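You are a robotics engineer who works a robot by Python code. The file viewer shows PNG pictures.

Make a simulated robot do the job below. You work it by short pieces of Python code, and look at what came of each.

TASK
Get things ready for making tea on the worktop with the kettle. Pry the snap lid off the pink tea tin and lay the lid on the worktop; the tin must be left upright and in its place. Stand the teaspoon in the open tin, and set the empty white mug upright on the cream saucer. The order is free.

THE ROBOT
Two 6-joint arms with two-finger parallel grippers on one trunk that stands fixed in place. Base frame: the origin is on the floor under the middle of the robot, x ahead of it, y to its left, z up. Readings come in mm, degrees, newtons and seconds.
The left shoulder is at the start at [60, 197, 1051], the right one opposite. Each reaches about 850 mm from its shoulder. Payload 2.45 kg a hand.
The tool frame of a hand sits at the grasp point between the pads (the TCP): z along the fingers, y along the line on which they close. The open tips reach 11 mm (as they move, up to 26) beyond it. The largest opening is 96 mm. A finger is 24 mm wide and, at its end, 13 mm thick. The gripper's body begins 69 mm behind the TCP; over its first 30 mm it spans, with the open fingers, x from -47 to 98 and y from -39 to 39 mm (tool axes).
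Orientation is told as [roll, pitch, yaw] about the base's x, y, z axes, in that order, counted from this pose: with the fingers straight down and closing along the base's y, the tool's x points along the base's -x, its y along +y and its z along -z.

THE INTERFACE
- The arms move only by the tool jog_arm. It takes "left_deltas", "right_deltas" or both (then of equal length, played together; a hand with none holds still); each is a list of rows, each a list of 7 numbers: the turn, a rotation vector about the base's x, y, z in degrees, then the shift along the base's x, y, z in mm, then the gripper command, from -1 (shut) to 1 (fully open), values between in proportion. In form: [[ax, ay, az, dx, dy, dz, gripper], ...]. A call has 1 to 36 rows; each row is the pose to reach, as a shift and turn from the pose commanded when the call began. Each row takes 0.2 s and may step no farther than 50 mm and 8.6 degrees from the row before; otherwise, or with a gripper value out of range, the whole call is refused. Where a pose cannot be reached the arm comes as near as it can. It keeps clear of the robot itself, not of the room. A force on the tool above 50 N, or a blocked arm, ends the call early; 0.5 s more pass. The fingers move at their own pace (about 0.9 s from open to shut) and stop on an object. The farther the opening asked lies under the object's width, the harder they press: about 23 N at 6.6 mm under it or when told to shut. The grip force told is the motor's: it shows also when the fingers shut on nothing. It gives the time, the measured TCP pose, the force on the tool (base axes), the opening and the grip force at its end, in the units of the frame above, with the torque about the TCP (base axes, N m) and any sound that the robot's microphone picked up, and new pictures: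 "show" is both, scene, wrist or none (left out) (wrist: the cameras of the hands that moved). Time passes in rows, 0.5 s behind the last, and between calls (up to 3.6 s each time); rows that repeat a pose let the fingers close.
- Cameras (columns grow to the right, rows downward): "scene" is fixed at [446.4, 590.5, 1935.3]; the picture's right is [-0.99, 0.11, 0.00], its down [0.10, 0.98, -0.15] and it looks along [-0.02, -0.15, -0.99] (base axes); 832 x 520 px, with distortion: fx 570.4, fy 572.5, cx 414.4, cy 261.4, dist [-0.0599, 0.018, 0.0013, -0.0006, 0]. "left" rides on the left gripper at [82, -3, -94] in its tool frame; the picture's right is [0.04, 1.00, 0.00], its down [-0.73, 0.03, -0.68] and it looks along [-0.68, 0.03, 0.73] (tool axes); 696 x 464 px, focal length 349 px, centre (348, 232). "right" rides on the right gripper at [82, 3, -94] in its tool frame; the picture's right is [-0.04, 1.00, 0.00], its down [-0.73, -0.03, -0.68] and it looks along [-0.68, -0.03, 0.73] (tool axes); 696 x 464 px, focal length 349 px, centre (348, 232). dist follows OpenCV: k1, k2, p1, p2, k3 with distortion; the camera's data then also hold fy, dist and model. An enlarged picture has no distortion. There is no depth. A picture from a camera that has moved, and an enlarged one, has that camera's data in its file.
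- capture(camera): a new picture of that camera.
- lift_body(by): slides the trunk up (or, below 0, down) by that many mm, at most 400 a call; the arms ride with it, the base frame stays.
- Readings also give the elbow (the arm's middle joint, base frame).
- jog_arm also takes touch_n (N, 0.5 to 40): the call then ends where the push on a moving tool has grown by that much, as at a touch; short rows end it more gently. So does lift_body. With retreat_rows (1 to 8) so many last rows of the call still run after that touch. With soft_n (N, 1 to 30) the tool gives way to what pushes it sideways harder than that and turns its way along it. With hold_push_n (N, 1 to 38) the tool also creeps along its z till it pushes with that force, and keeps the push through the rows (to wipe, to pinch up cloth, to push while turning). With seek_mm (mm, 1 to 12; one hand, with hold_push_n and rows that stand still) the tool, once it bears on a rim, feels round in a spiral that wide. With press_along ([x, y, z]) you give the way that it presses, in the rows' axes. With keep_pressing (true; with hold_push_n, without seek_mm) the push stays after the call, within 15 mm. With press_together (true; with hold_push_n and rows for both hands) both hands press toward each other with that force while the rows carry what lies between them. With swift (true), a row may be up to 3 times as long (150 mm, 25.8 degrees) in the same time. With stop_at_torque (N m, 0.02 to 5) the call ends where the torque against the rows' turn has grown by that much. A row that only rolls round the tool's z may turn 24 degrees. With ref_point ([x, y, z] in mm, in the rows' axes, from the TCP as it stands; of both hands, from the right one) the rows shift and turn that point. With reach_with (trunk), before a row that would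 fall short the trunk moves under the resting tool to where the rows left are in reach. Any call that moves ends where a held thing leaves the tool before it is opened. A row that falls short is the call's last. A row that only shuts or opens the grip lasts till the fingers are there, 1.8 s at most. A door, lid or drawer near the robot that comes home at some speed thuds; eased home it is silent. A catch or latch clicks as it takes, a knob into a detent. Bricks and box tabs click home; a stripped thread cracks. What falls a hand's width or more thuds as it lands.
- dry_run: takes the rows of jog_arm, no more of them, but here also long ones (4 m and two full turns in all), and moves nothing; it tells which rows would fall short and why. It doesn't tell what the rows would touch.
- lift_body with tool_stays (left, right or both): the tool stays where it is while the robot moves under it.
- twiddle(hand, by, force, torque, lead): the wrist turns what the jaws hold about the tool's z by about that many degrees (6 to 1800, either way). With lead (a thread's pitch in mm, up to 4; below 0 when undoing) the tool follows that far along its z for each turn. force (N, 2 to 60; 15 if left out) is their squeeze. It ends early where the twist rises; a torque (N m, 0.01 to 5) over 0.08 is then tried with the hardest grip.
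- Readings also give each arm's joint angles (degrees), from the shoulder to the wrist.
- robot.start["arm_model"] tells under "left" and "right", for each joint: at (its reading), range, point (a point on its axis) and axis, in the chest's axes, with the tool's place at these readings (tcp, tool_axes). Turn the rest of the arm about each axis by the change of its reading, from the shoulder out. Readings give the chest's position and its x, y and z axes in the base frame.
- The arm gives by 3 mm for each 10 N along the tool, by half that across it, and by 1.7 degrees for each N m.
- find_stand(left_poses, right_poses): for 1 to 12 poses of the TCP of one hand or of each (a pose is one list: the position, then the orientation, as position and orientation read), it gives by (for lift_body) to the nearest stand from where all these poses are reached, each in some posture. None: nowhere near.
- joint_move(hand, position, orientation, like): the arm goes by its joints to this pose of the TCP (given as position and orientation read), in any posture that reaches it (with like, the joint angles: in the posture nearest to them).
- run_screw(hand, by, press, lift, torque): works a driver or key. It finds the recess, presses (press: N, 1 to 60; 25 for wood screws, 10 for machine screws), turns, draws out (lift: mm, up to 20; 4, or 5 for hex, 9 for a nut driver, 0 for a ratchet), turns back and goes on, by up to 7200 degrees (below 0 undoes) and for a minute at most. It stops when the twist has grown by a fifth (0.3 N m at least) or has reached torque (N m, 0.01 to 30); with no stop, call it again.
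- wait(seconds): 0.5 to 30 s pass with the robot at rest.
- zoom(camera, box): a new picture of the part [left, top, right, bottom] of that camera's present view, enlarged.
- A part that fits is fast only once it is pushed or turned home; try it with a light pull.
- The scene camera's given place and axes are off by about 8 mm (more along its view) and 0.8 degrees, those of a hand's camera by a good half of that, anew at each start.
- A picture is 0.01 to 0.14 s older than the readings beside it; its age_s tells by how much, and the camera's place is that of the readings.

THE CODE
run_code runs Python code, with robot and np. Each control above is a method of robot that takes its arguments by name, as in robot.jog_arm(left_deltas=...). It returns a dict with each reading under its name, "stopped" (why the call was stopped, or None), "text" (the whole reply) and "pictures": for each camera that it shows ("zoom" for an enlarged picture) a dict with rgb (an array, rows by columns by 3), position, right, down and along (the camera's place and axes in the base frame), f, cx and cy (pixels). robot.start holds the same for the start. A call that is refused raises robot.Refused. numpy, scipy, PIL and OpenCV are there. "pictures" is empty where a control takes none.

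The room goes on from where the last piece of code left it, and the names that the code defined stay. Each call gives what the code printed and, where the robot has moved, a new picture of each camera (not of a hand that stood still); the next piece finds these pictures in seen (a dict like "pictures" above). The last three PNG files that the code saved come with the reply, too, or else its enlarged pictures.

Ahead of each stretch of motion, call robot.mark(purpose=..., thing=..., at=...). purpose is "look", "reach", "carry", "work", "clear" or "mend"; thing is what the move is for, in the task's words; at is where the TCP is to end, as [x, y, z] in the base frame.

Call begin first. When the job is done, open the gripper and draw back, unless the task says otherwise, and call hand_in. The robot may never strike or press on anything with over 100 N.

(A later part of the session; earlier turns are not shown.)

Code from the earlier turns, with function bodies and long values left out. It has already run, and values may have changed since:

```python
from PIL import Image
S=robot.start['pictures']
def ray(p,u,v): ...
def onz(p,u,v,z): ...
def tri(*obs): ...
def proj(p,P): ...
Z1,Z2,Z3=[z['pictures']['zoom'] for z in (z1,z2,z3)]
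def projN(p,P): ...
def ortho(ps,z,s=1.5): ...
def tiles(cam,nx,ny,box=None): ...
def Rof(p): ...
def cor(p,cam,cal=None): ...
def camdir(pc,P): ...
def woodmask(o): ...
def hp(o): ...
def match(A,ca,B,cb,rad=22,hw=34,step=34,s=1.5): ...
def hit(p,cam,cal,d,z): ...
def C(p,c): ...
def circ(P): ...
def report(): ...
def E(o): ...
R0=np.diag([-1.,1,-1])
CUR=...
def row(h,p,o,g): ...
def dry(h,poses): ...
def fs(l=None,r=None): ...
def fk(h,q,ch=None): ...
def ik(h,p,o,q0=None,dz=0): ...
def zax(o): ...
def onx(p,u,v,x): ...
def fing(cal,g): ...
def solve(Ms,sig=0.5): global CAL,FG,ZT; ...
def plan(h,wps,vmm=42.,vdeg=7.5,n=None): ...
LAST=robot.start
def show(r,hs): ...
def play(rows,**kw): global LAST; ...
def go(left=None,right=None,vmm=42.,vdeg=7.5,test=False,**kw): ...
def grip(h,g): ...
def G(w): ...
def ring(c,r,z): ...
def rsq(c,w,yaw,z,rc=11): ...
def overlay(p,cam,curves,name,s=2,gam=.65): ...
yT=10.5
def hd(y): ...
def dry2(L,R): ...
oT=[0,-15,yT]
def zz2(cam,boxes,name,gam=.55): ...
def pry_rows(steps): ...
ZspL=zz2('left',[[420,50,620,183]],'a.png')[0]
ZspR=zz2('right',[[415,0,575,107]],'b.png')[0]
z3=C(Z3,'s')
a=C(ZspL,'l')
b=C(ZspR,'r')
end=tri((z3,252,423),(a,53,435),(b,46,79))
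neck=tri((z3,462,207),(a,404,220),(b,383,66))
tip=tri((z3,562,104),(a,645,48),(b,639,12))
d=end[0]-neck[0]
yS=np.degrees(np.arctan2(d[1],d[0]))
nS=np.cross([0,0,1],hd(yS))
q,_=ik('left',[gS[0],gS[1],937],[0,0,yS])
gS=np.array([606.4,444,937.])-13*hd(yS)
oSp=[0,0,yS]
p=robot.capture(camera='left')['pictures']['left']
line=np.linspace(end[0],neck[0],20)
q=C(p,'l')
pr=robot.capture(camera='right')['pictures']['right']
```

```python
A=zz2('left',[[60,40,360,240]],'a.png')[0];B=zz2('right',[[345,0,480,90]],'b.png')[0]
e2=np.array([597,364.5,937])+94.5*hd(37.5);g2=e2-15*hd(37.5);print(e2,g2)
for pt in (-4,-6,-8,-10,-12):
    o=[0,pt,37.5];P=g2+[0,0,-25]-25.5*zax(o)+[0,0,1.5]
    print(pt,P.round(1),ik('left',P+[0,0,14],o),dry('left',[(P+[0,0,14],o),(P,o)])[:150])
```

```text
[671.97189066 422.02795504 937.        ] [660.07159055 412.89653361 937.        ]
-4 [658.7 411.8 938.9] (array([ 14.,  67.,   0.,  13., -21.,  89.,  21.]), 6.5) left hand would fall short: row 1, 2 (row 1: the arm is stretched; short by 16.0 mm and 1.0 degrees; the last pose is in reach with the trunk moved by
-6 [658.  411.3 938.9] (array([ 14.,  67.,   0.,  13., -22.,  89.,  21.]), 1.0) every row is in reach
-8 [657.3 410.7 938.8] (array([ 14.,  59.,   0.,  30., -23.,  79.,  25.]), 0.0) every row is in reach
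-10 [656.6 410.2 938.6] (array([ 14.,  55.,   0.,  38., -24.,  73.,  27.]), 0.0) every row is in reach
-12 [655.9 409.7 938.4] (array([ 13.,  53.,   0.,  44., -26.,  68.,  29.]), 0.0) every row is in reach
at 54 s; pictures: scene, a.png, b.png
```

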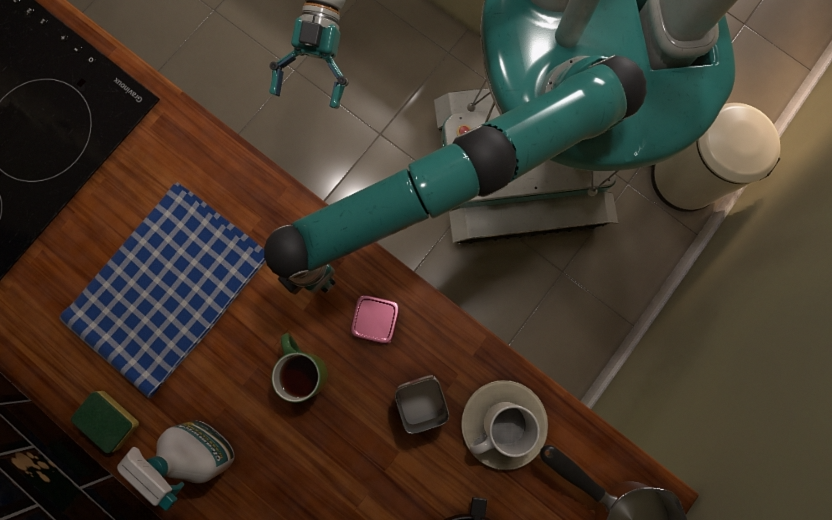

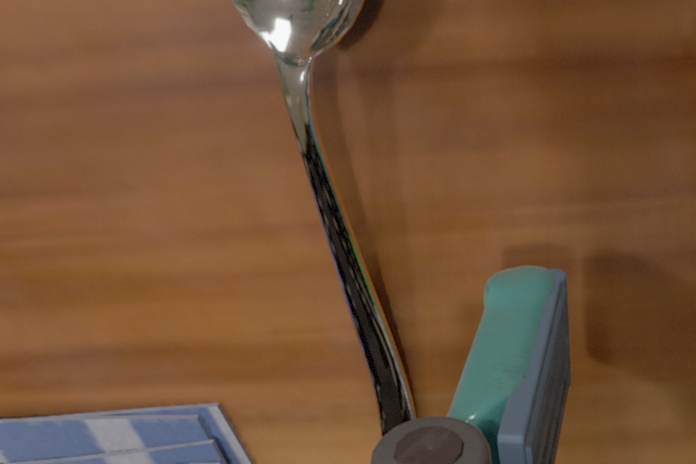

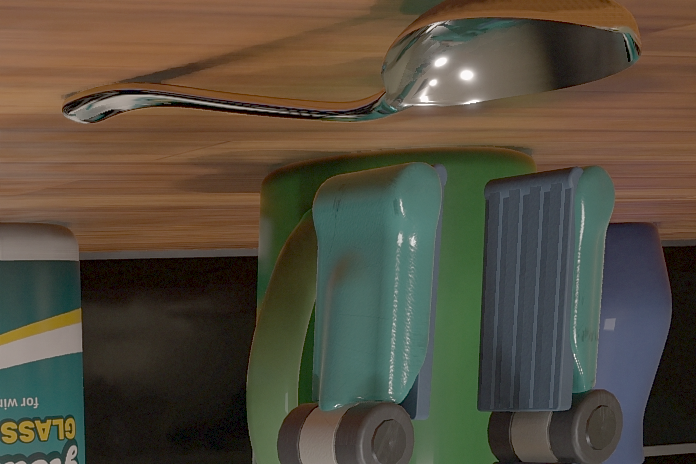

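```python
yS=37.5;oSp=[0,-7.5,yS];gS=np.array([658.3,411.5,938.5])
robot.mark(purpose='reach',thing='teaspoon',at=gS.tolist())
r=go(left=[([628,422,958],[0,-4.5,yS],G(27)),(gS+[0,0,11],oSp,G(27))],vmm=25)
A=robot.zoom(camera='left',box=[190,60,490,260])['pictures']['zoom'];overlay(A,'left',[np.linspace([597,364.5,923],[672,422,913],20)],'a.png')
B=zz2('right',[[325,0,475,100]],'b.png')[0]
```

```text
5 rows: every row is in reach
t 55.4 stopped None chest [0.3, -0.8, 1049.7] {}
left [657.8, 412.8, 949.6] [0.0, -7.1, 37.9] F [-0.5, -0.4, 0.1] M [0.01, 0.03, -0.01] w 26.6 0.1 [14.1, 61.0, 0.0, 26.2, -22.3, 81.3, 23.9]
at 55 s; pictures: scene, left, a.png, b.png
```

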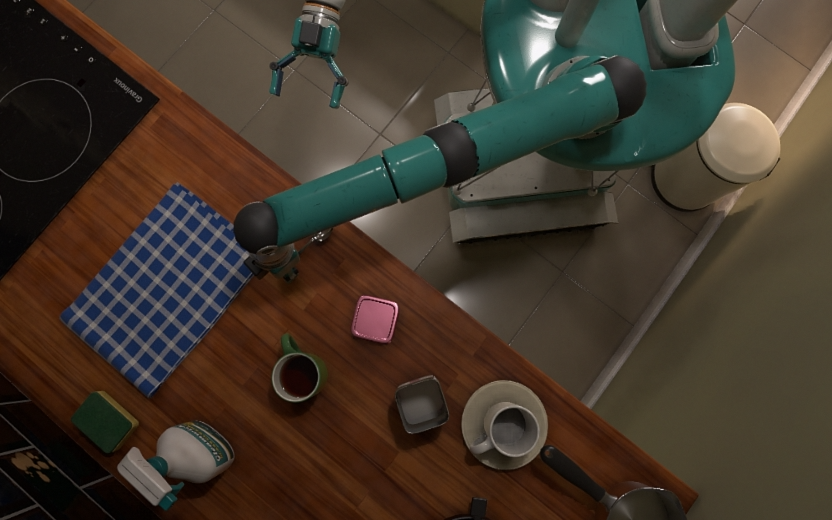

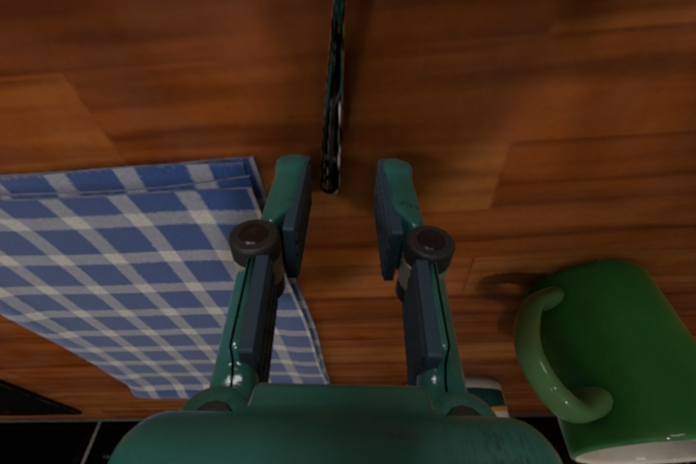

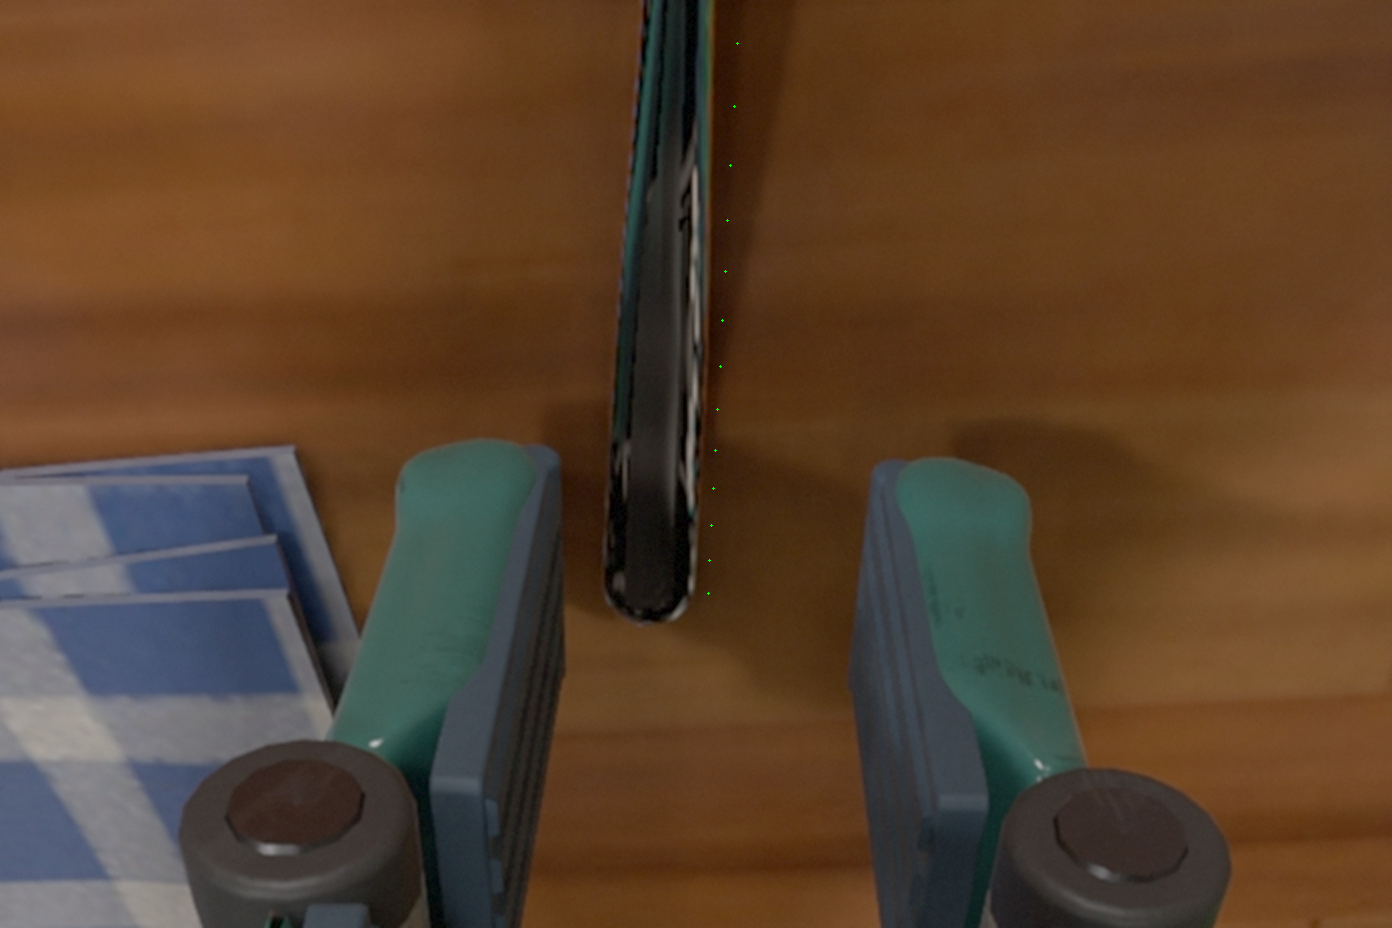

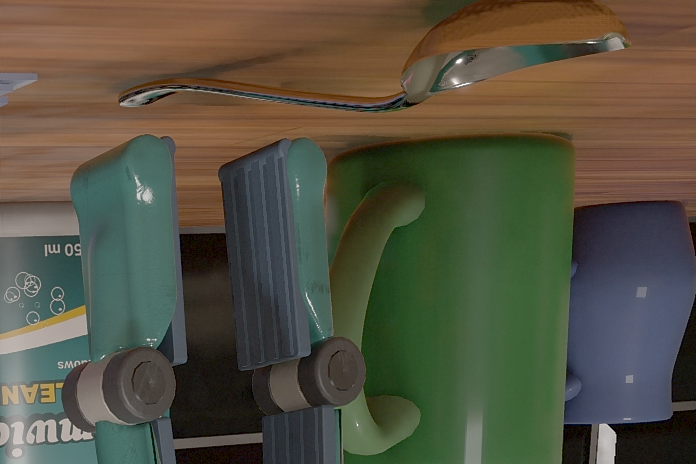

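```python
a=C(A,'l');print(onz(a,323,311,914),onz(a,339,0,917.5),onz(a,147,223,911))
z=robot.zoom(camera='left',box=[190,60,490,260]);print(z.get('t'));A2=z['pictures']['zoom']
B2=robot.zoom(camera='right',box=[325,0,475,100])['pictures']['zoom']
Image.fromarray(np.concatenate([np.concatenate([A['rgb'],A2['rgb']],1),np.concatenate([B['rgb'],B2['rgb']],1)],0)).save('a.png')
print(tri((C(A2,'l'),323,311),(C(B2,'r'),124,104)))
```

```text
[678.63225262 419.1534322  914.        ] [625.6831619  380.95744763 917.5       ] [684.82777106 380.8079419  911.        ]
None
(array([680.4, 420.7, 911.2]), [0.3, 0.3])
at 55 s; pictures: a.png
```

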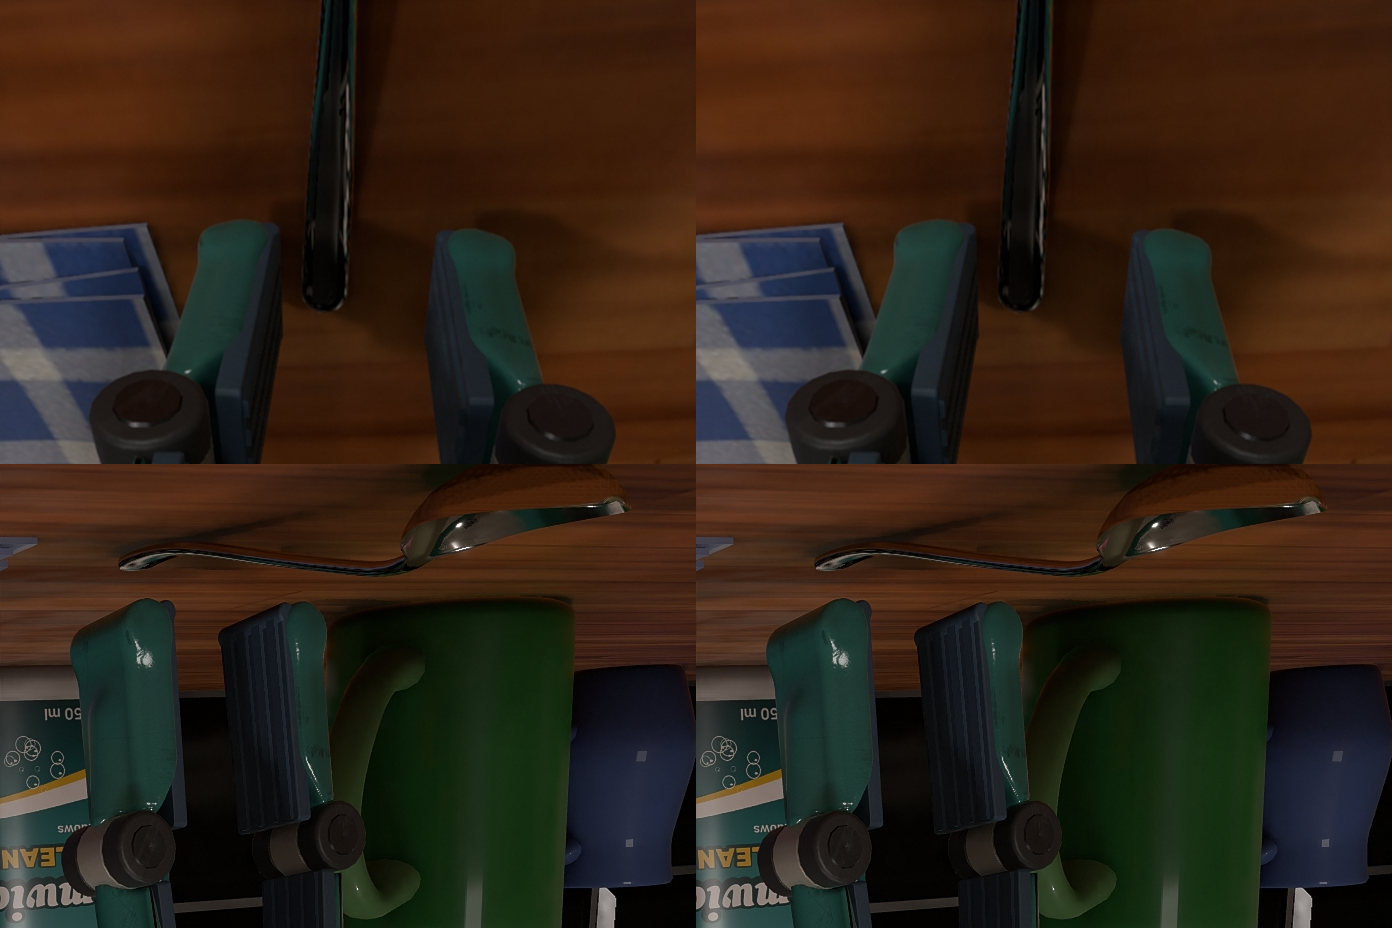

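```python
yS=36.;oSp=[0,-8.5,yS];gS=np.array([665.,408.5,938.5])
robot.mark(purpose='reach',thing='teaspoon',at=gS.tolist())
r1=np.array(row('left',gS+[0,0,5],oSp,G(27)));r0=r1*.5;r0[6]=G(27)
rows=[r0,r1]+[row('left',gS+[0,0,d],oSp,G(27)) for d in (3,1.5,0.3,-.8,-1.9,-3,-4,-5)]
print(robot.dry_run(left_deltas=np.array(rows).tolist())['text'])
r=play({'left':rows},touch_n=2.5)
A=robot.zoom(camera='left',box=[190,60,490,260])['pictures']['zoom']
B=robot.zoom(camera='right',box=[325,0,475,100])['pictures']['zoom']
Image.fromarray((255*(np.concatenate([A['rgb'],B['rgb']],1)/255.)**.6).astype(np.uint8)).save('a.png')
```

```text
every row is in reach
t 57.6 stopped stopped in row 9 (left hand): the force on the tool changed by as much as was asked; the commanded pose now lies on the row's line, as far along as the tool got chest [0.3, -0.9, 1049.7] {}
left [664.2, 409.1, 937.4] [0.1, -8.2, 36.5] F [0.2, 0.9, 1.9] M [-0.05, 0.0, 0.04] w 26.6 0.2 [14.0, 61.5, 0.0, 27.9, -22.8, 78.3, 23.5]
at 58 s; pictures: scene, left, a.png
```

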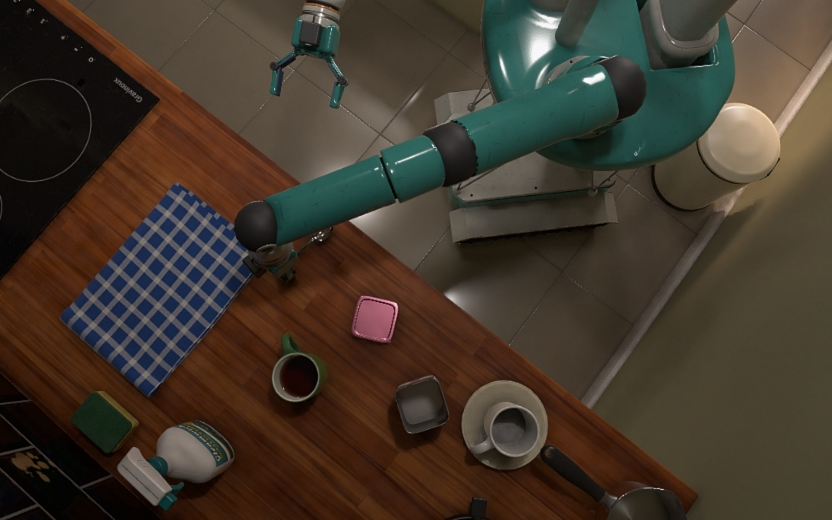

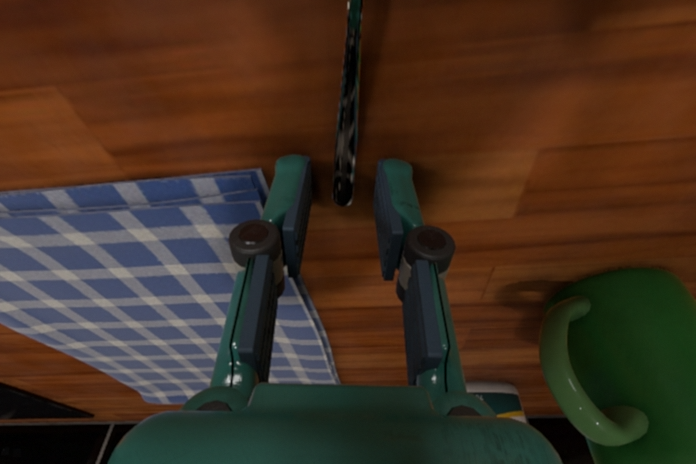

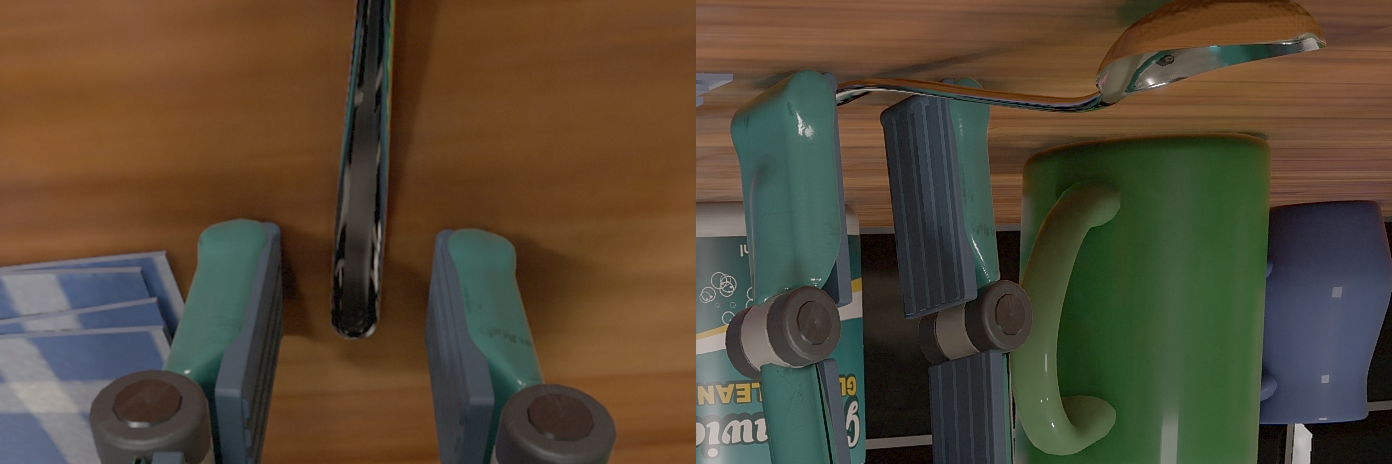

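```python
r=play({'left':[[0,0,0,0,0,0.7,-1]]*3})
PG=(np.array(r['left_position']),np.array(r['left_orientation']))
if 4<r['left_gripper_width']<14 and r['left_finger_force']>15:
    robot.mark(purpose='carry',thing='teaspoon',at=[441,672,1040])
    r=go(left=[(CUR['left']['p']+[-12,2,40],[0,-11,37],-1)],vmm=20)
A=robot.zoom(camera='left',box=[190,40,490,240])['pictures']['zoom']
B=robot.zoom(camera='right',box=[325,0,535,140])['pictures']['zoom']
Image.fromarray((255*(np.concatenate([A['rgb'],B['rgb']],1)/255.)**.6).astype(np.uint8)).save('a.png')
```

```text
t 59.0 stopped None chest [0.4, -0.8, 1049.7] {}
left [664.7, 410.6, 938.7] [0.2, -8.1, 36.1] F [-0.4, 0.1, 1.5] M [-0.01, -0.01, 0.01] w 8.7 23.2 [14.1, 61.8, 0.0, 27.0, -22.7, 78.9, 22.9]
5 rows: every row is in reach
t 60.3 stopped None chest [0.4, -0.8, 1049.7] {}
left [651.7, 410.8, 977.4] [-0.2, -11.2, 36.7] F [0.5, -0.9, -0.9] M [0.04, -0.03, 0.01] w 8.7 22.9 [12.9, 51.5, 0.0, 41.3, -24.5, 72.8, 26.5]
at 60 s; pictures: scene, left, a.png
```

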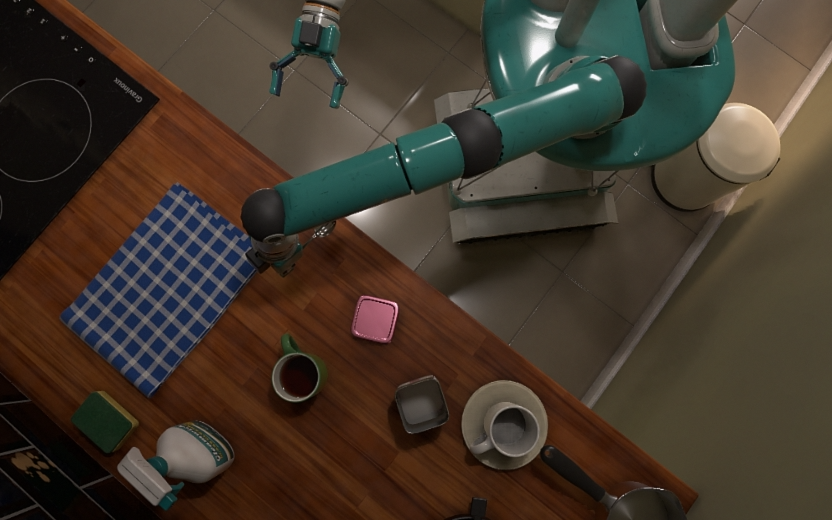

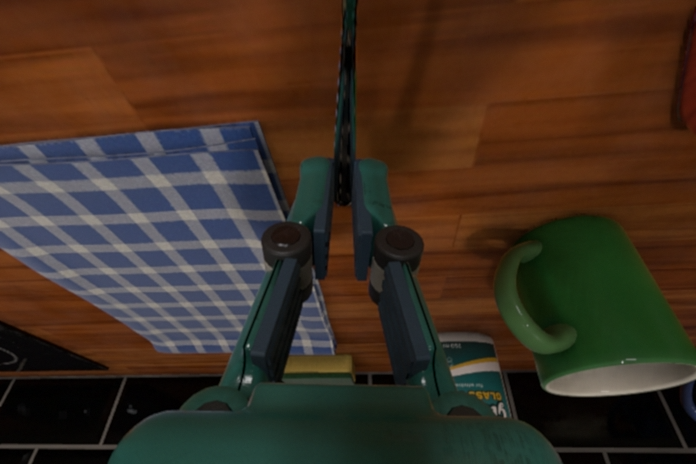

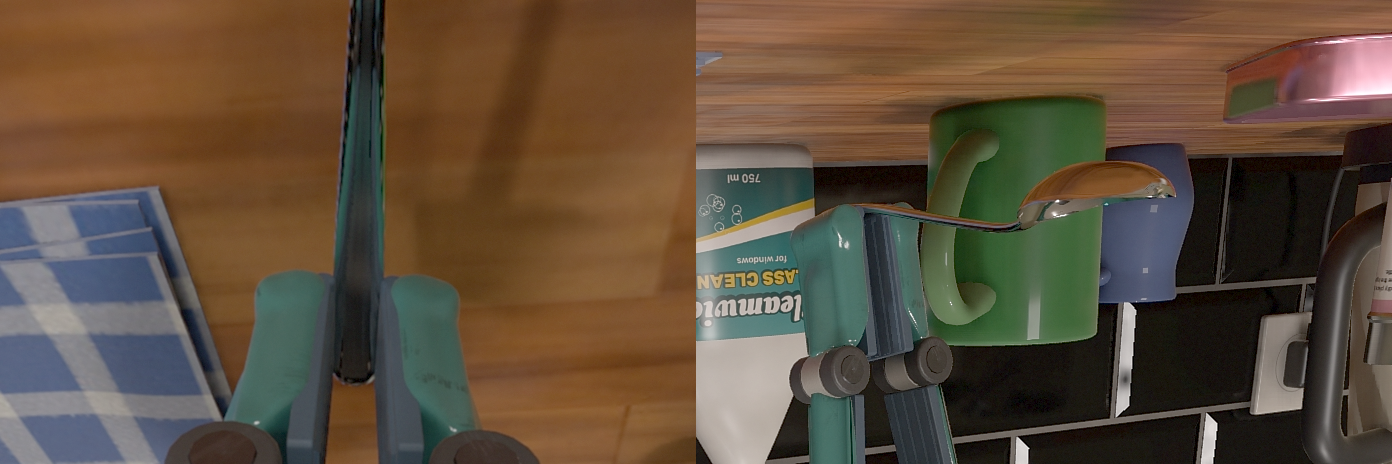

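```python
Zt2=robot.zoom(camera='scene',box=[370,350,490,450])['pictures']['zoom']
cT2=np.array([442.5,671.]);overlay(Zt2,'scene',[rsq(cT2,72,yT,1023.5,13)],'ov1.png',s=1.5)
yI=92.;oI=[0,-88,yI];pI=np.r_[cT2,1040.5]+3*hd(yI)
print(dry('left',[([600,455,1075],[0,-35,56]),([490,580,1172],[0,-72,82]),(pI+[0,0,133],oI),(pI,oI),(pI+[0,0,30]-20*hd(yI),oI),(pI+[0,0,90]-120*hd(yI),oI)]))
r=go(left=[([600,455,1075],[0,-35,56],-1),([490,580,1172],[0,-72,82],-1),(pI+[8,-18,143],[0,-86,91],-1),(pI+[0,0,130],oI,-1)],vmm=34,vdeg=6.5)
zz=robot.zoom(camera='scene',box=[340,330,520,442])['pictures']['zoom']
B=robot.zoom(camera='right',box=[480,20,696,270])['pictures']['zoom']
def toolpts(P,h='left'): return np.array(P,float)@(E(LAST[h+'_orientation']).as_matrix()@R0).T+LAST[h+'_position']
SP=[[-12.7,0,27],[12,0,25],[80,0,5],[105,15,2],[105,-15,2],[105,0,13],[125.6,0,-1]]
print(toolpts(SP).round(1))
overlay(zz,'scene',[toolpts(SP),rsq(cT2,72,yT,1023.5,13)],'a.png',s=1.5);overlay(B,'right',[toolpts(SP),rsq(cT2,72,yT,1023.5,13)],'b.png')
```

```text
every row is in reach
18 rows: every row is in reach
t 64.4 stopped None chest [0.3, -0.7, 1049.7] {}
left [442.3, 673.7, 1170.4] [14.4, -88.2, 77.5] F [-0.1, 0.2, -0.1] M [0.0, -0.01, 0.02] w 8.7 22.4 [26.8, 22.5, 0.0, 92.4, -117.7, 76.7, 122.5]
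[[ 441.5  701.1 1182.3]
 [ 441.4  698.3 1157.6]
 [ 441.6  676.2 1090.3]
 [ 426.5  672.  1065.5]
 [ 456.5  673.  1065.3]
 [ 441.2  683.5 1065.1]
 [ 441.5  668.8 1044.9]]
at 64 s; pictures: scene, left, ov1.png, a.png, b.png
```

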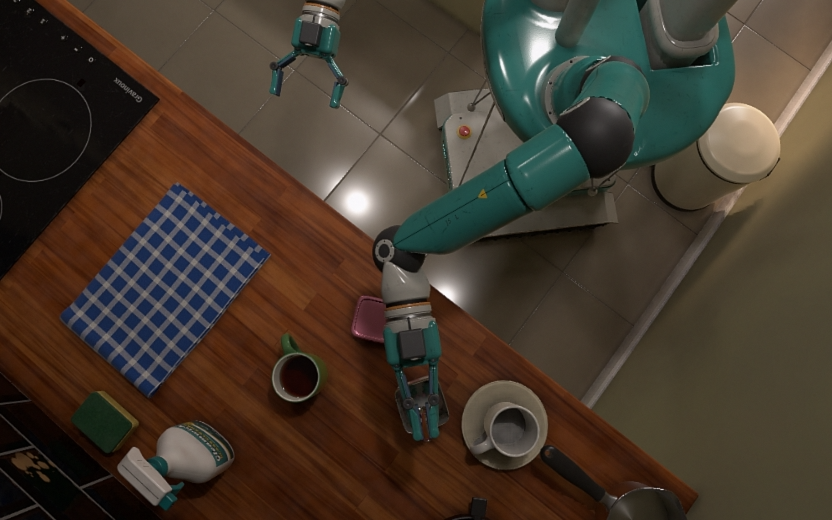

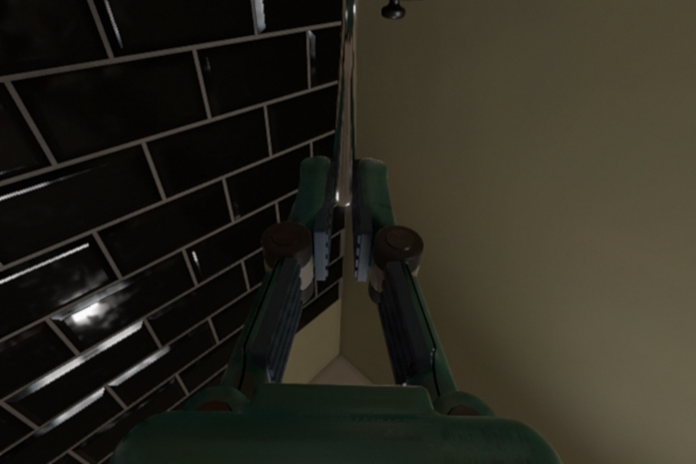

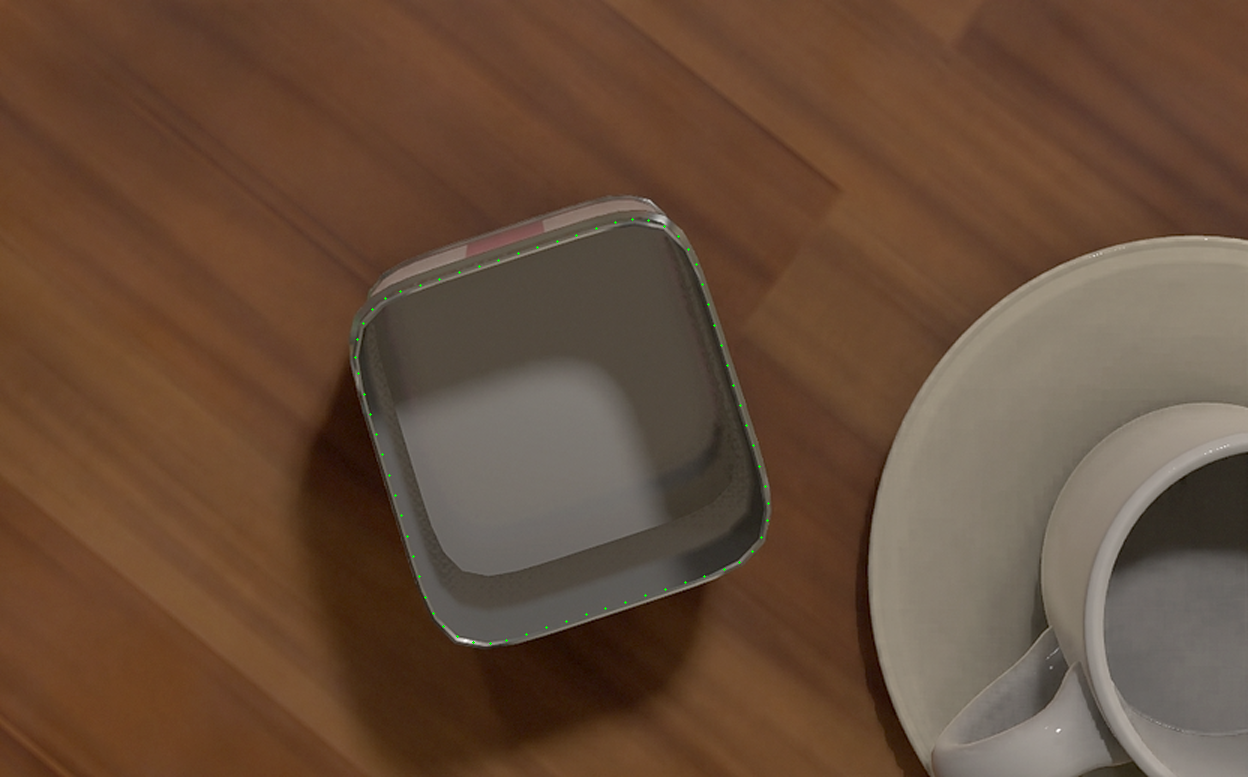

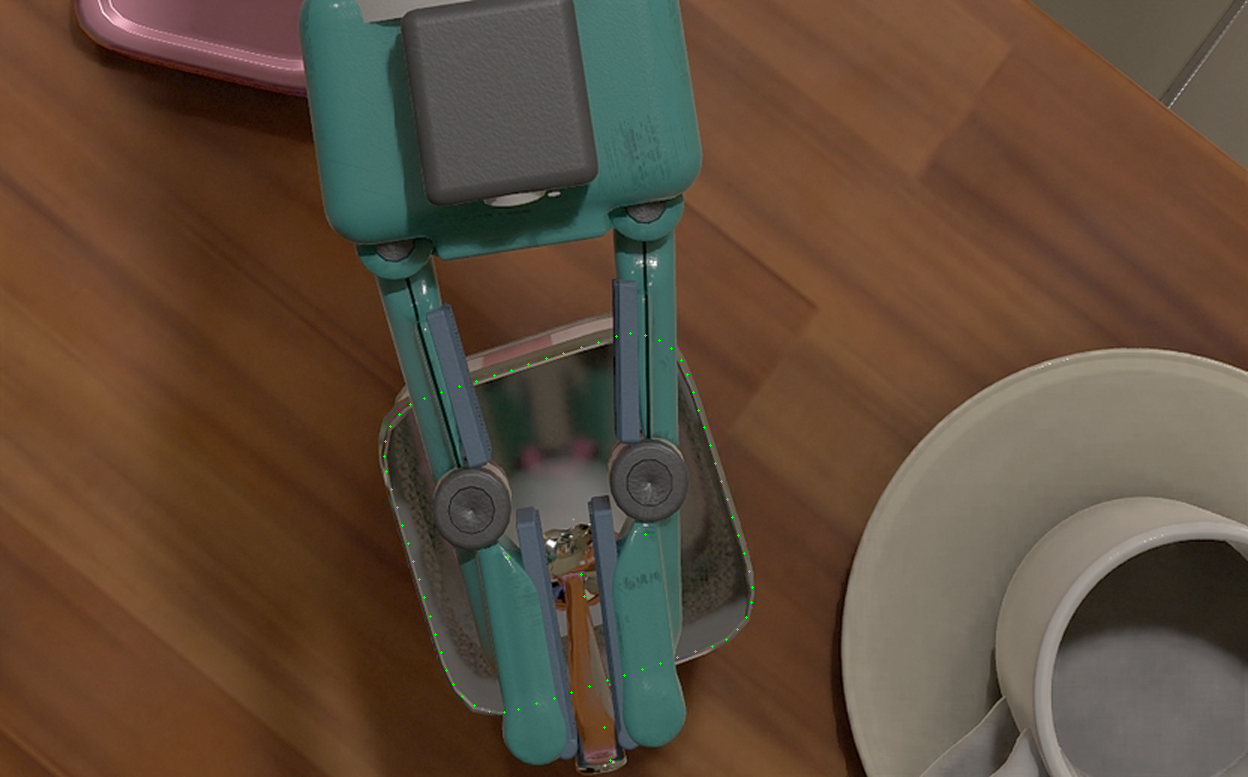

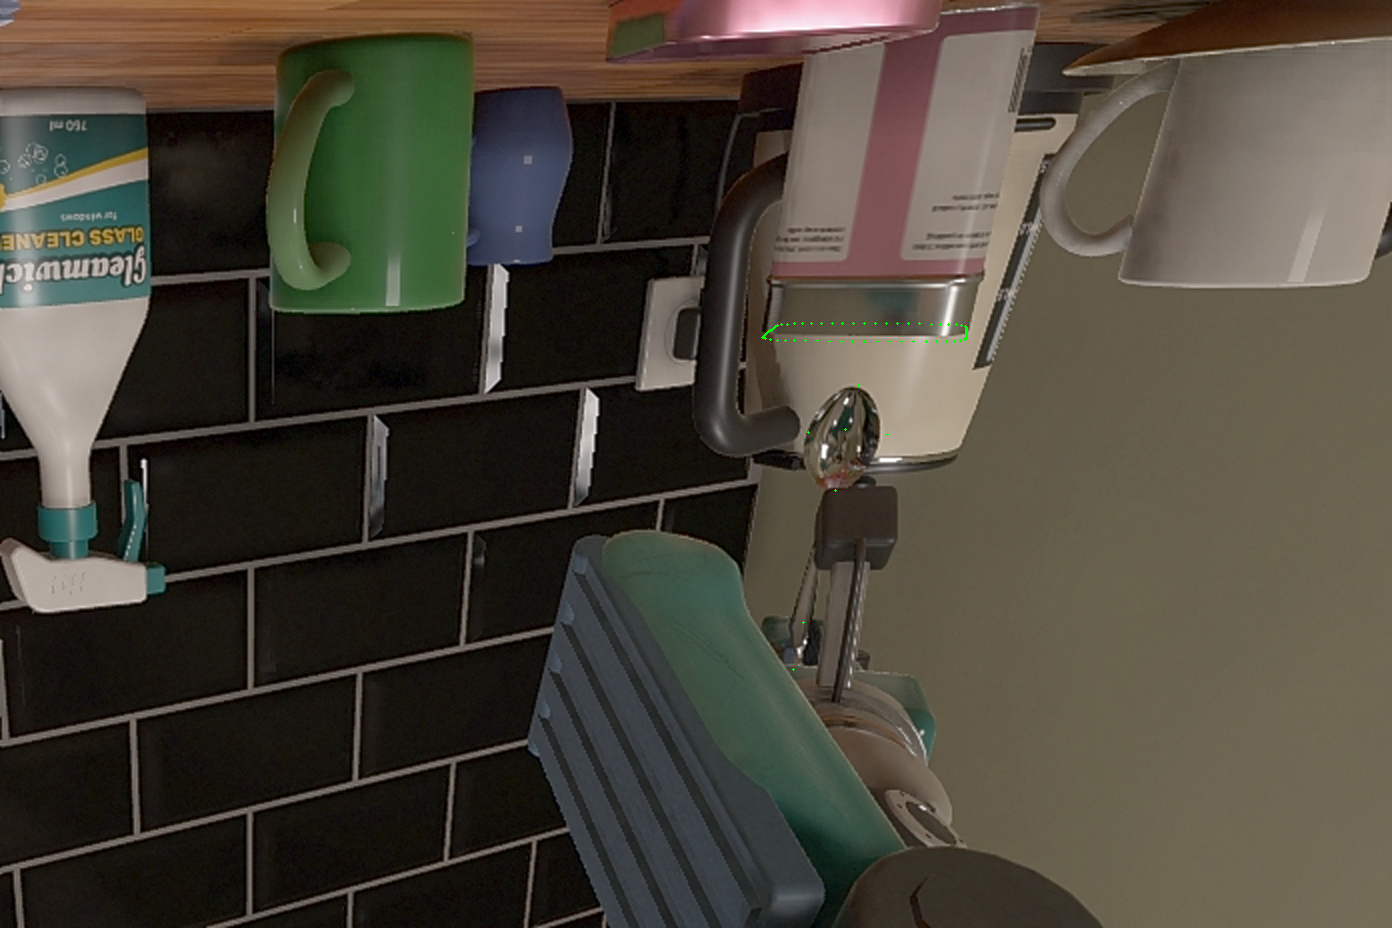

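```python
r=go(left=[(pI+[0,0,12],oI,-1)],vmm=26)
if not r['stopped'] and abs(r['left_wrist_force'][2])<2:
    r=play({'left':[[0,0,0,0,0,-d,-1] for d in (3,5.5,7.5,9.5,11,12.5,14)]},touch_n=1.8)
print(toolpts(SP).round(1))
zz=robot.zoom(camera='scene',box=[340,330,520,442])['pictures']['zoom']
B=robot.zoom(camera='right',box=[490,10,660,150])['pictures']['zoom']
```

```text
7 rows: every row is in reach
t 66.2 stopped None chest [0.3, -0.7, 1049.7] {}
left [442.4, 673.3, 1050.6] [14.2, -88.3, 77.6] F [0.4, -0.8, 1.1] M [-0.02, 0.01, -0.02] w 8.7 23.0 [31.3, 34.0, 0.0, 97.2, -123.3, 81.7, 138.7]
t 68.1 stopped None chest [0.3, -0.7, 1049.7] {}
left [441.7, 674.3, 1039.2] [14.5, -88.2, 77.3] F [-0.5, 0.3, 0.0] M [-0.01, -0.01, -0.02] w 8.7 23.3 [31.9, 35.5, 0.0, 97.2, -123.9, 82.1, 140.3]
[[ 440.9  701.7 1051.1]
 [ 440.8  698.9 1026.4]
 [ 441.   676.8  959.1]
 [ 425.9  672.6  934.3]
 [ 455.9  673.5  934.1]
 [ 440.6  684.1  933.9]
 [ 440.9  669.5  913.7]]
at 68 s; pictures: scene, left, 469_zoom.png, 470_zoom.png
```

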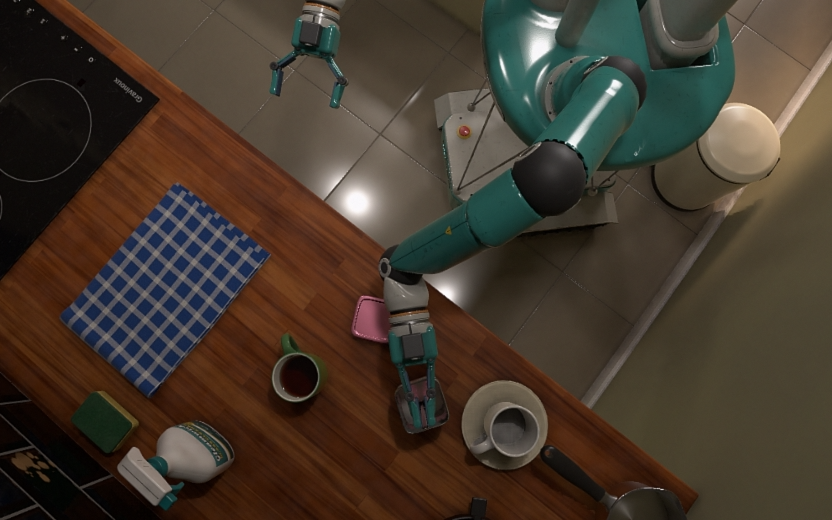

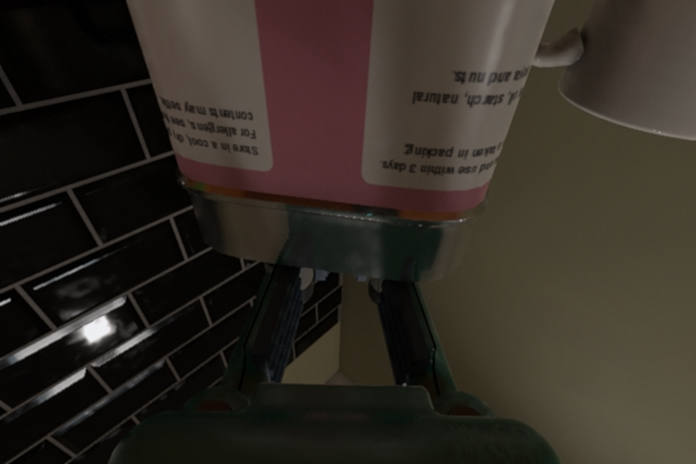

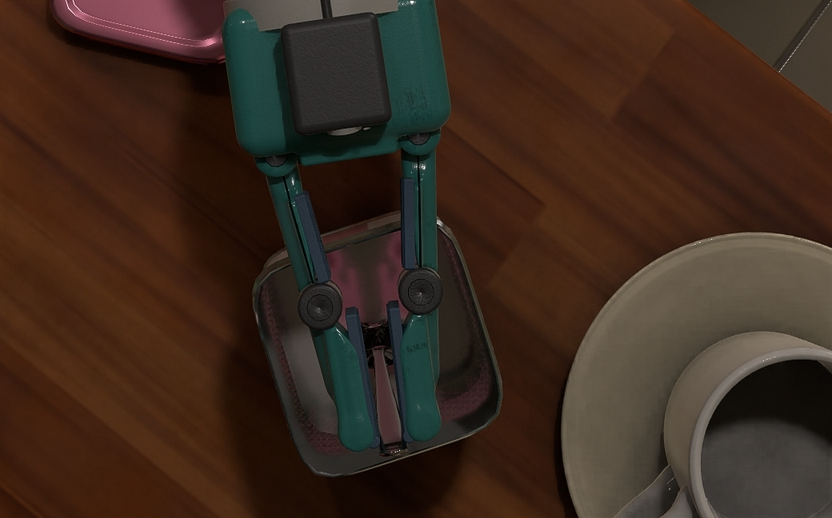

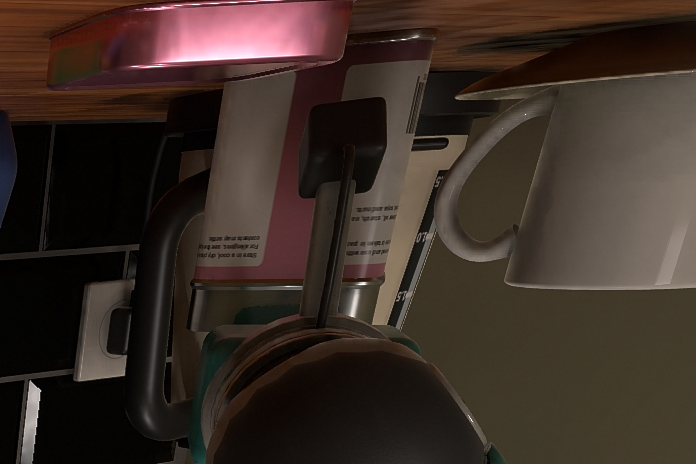

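```python
pEnd=pI+[0,0,85]-150*hd(yI)
robot.mark(purpose='clear',thing='teaspoon',at=pEnd.tolist())
r=play({'left':[[0,0,0,0,0,0,G(32)]]})
r=go(left=[(pI+[0,0,22]-14*hd(yI),oI,G(36)),(pEnd,oI,1)],vmm=30)
zz2('scene',[[370,350,570,475]],'a.png',.65)
zz2('right',[[470,0,696,150]],'b.png',.65)
p=robot.capture(camera='scene')['pictures']['scene']
Image.fromarray(np.clip(3*np.abs(p['rgb'].astype(int)-S['scene']['rgb']),0,255).astype(np.uint8)).save('c.png')
```

```text
t 68.9 stopped None chest [0.3, -0.7, 1049.7] {}
left [442.0, 674.6, 1039.6] [16.2, -88.1, 75.7] F [-0.4, 0.0, -0.3] M [0.0, 0.01, -0.02] w 31.7 0.0 [31.9, 35.5, 0.0, 97.1, -123.9, 82.0, 140.1]
9 rows: every row is in reach
t 71.1 stopped None chest [0.4, -0.8, 1049.7] {}
left [448.5, 523.8, 1126.4] [9.6, -88.1, 82.2] F [0.0, 0.3, -1.1] M [-0.02, -0.04, -0.01] w 96.0 0.0 [10.2, 24.5, 0.0, 110.1, -108.7, 96.9, 135.1]
at 71 s; pictures: scene, left, a.png, b.png, c.png
```

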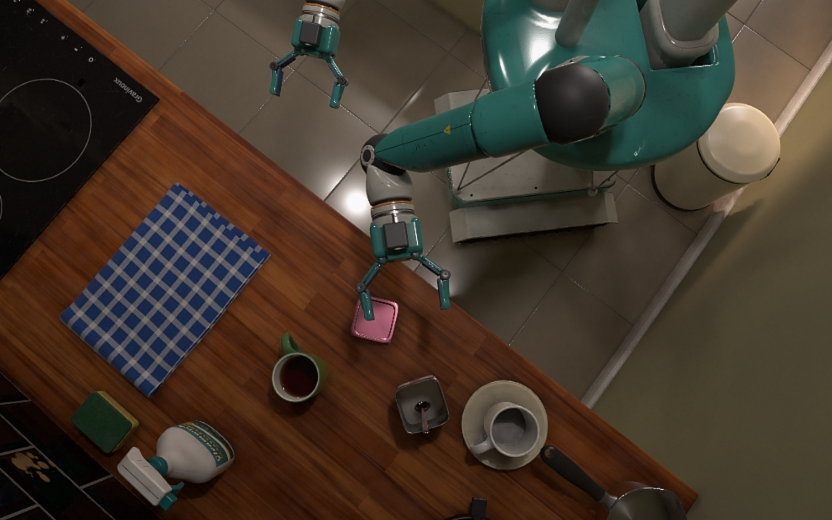

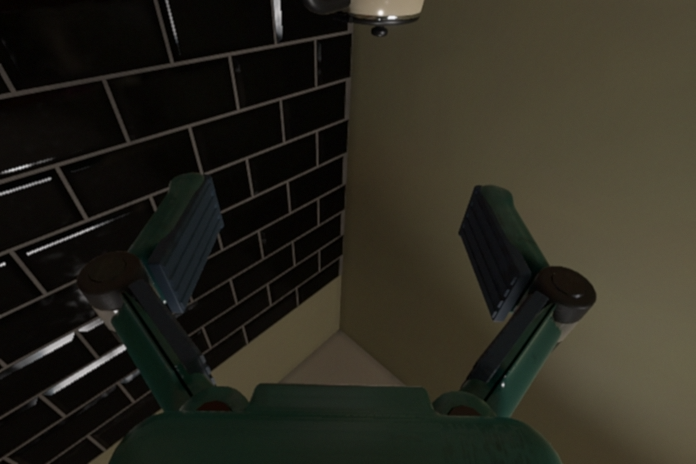

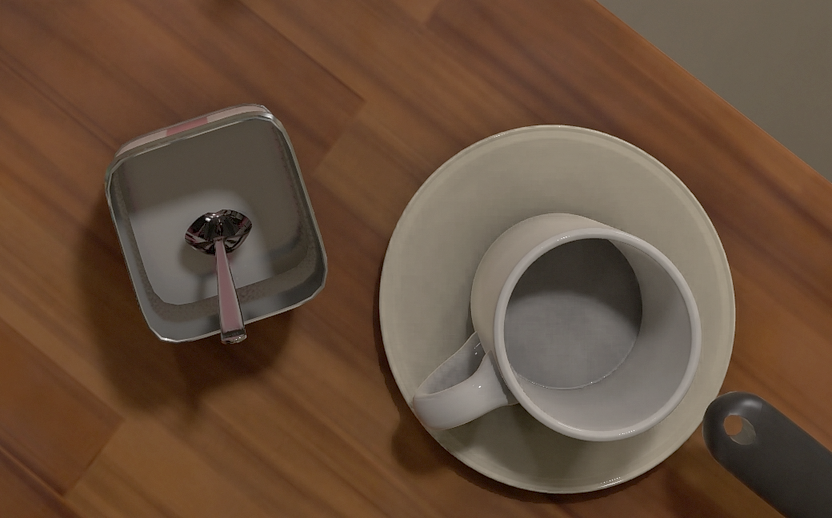

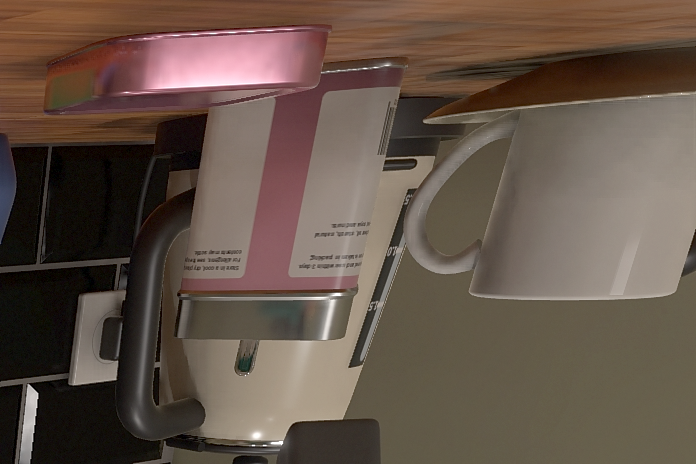

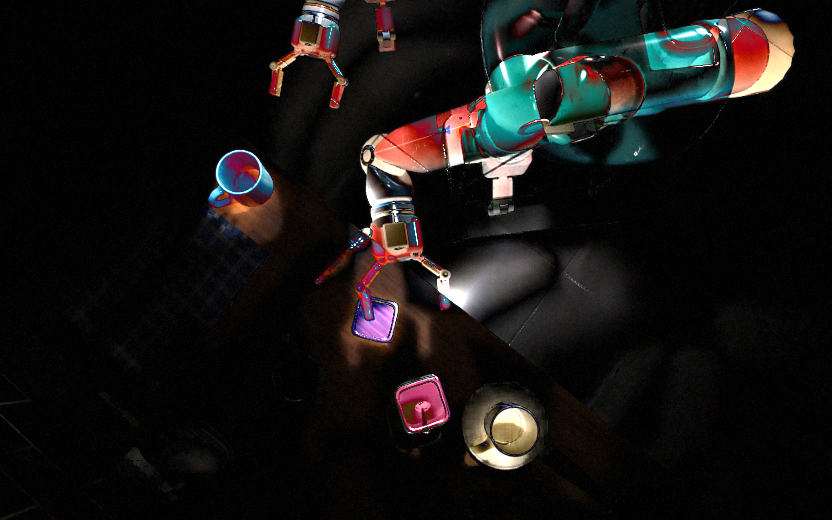

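Request:
hand_in()

```text
Handed in.
```

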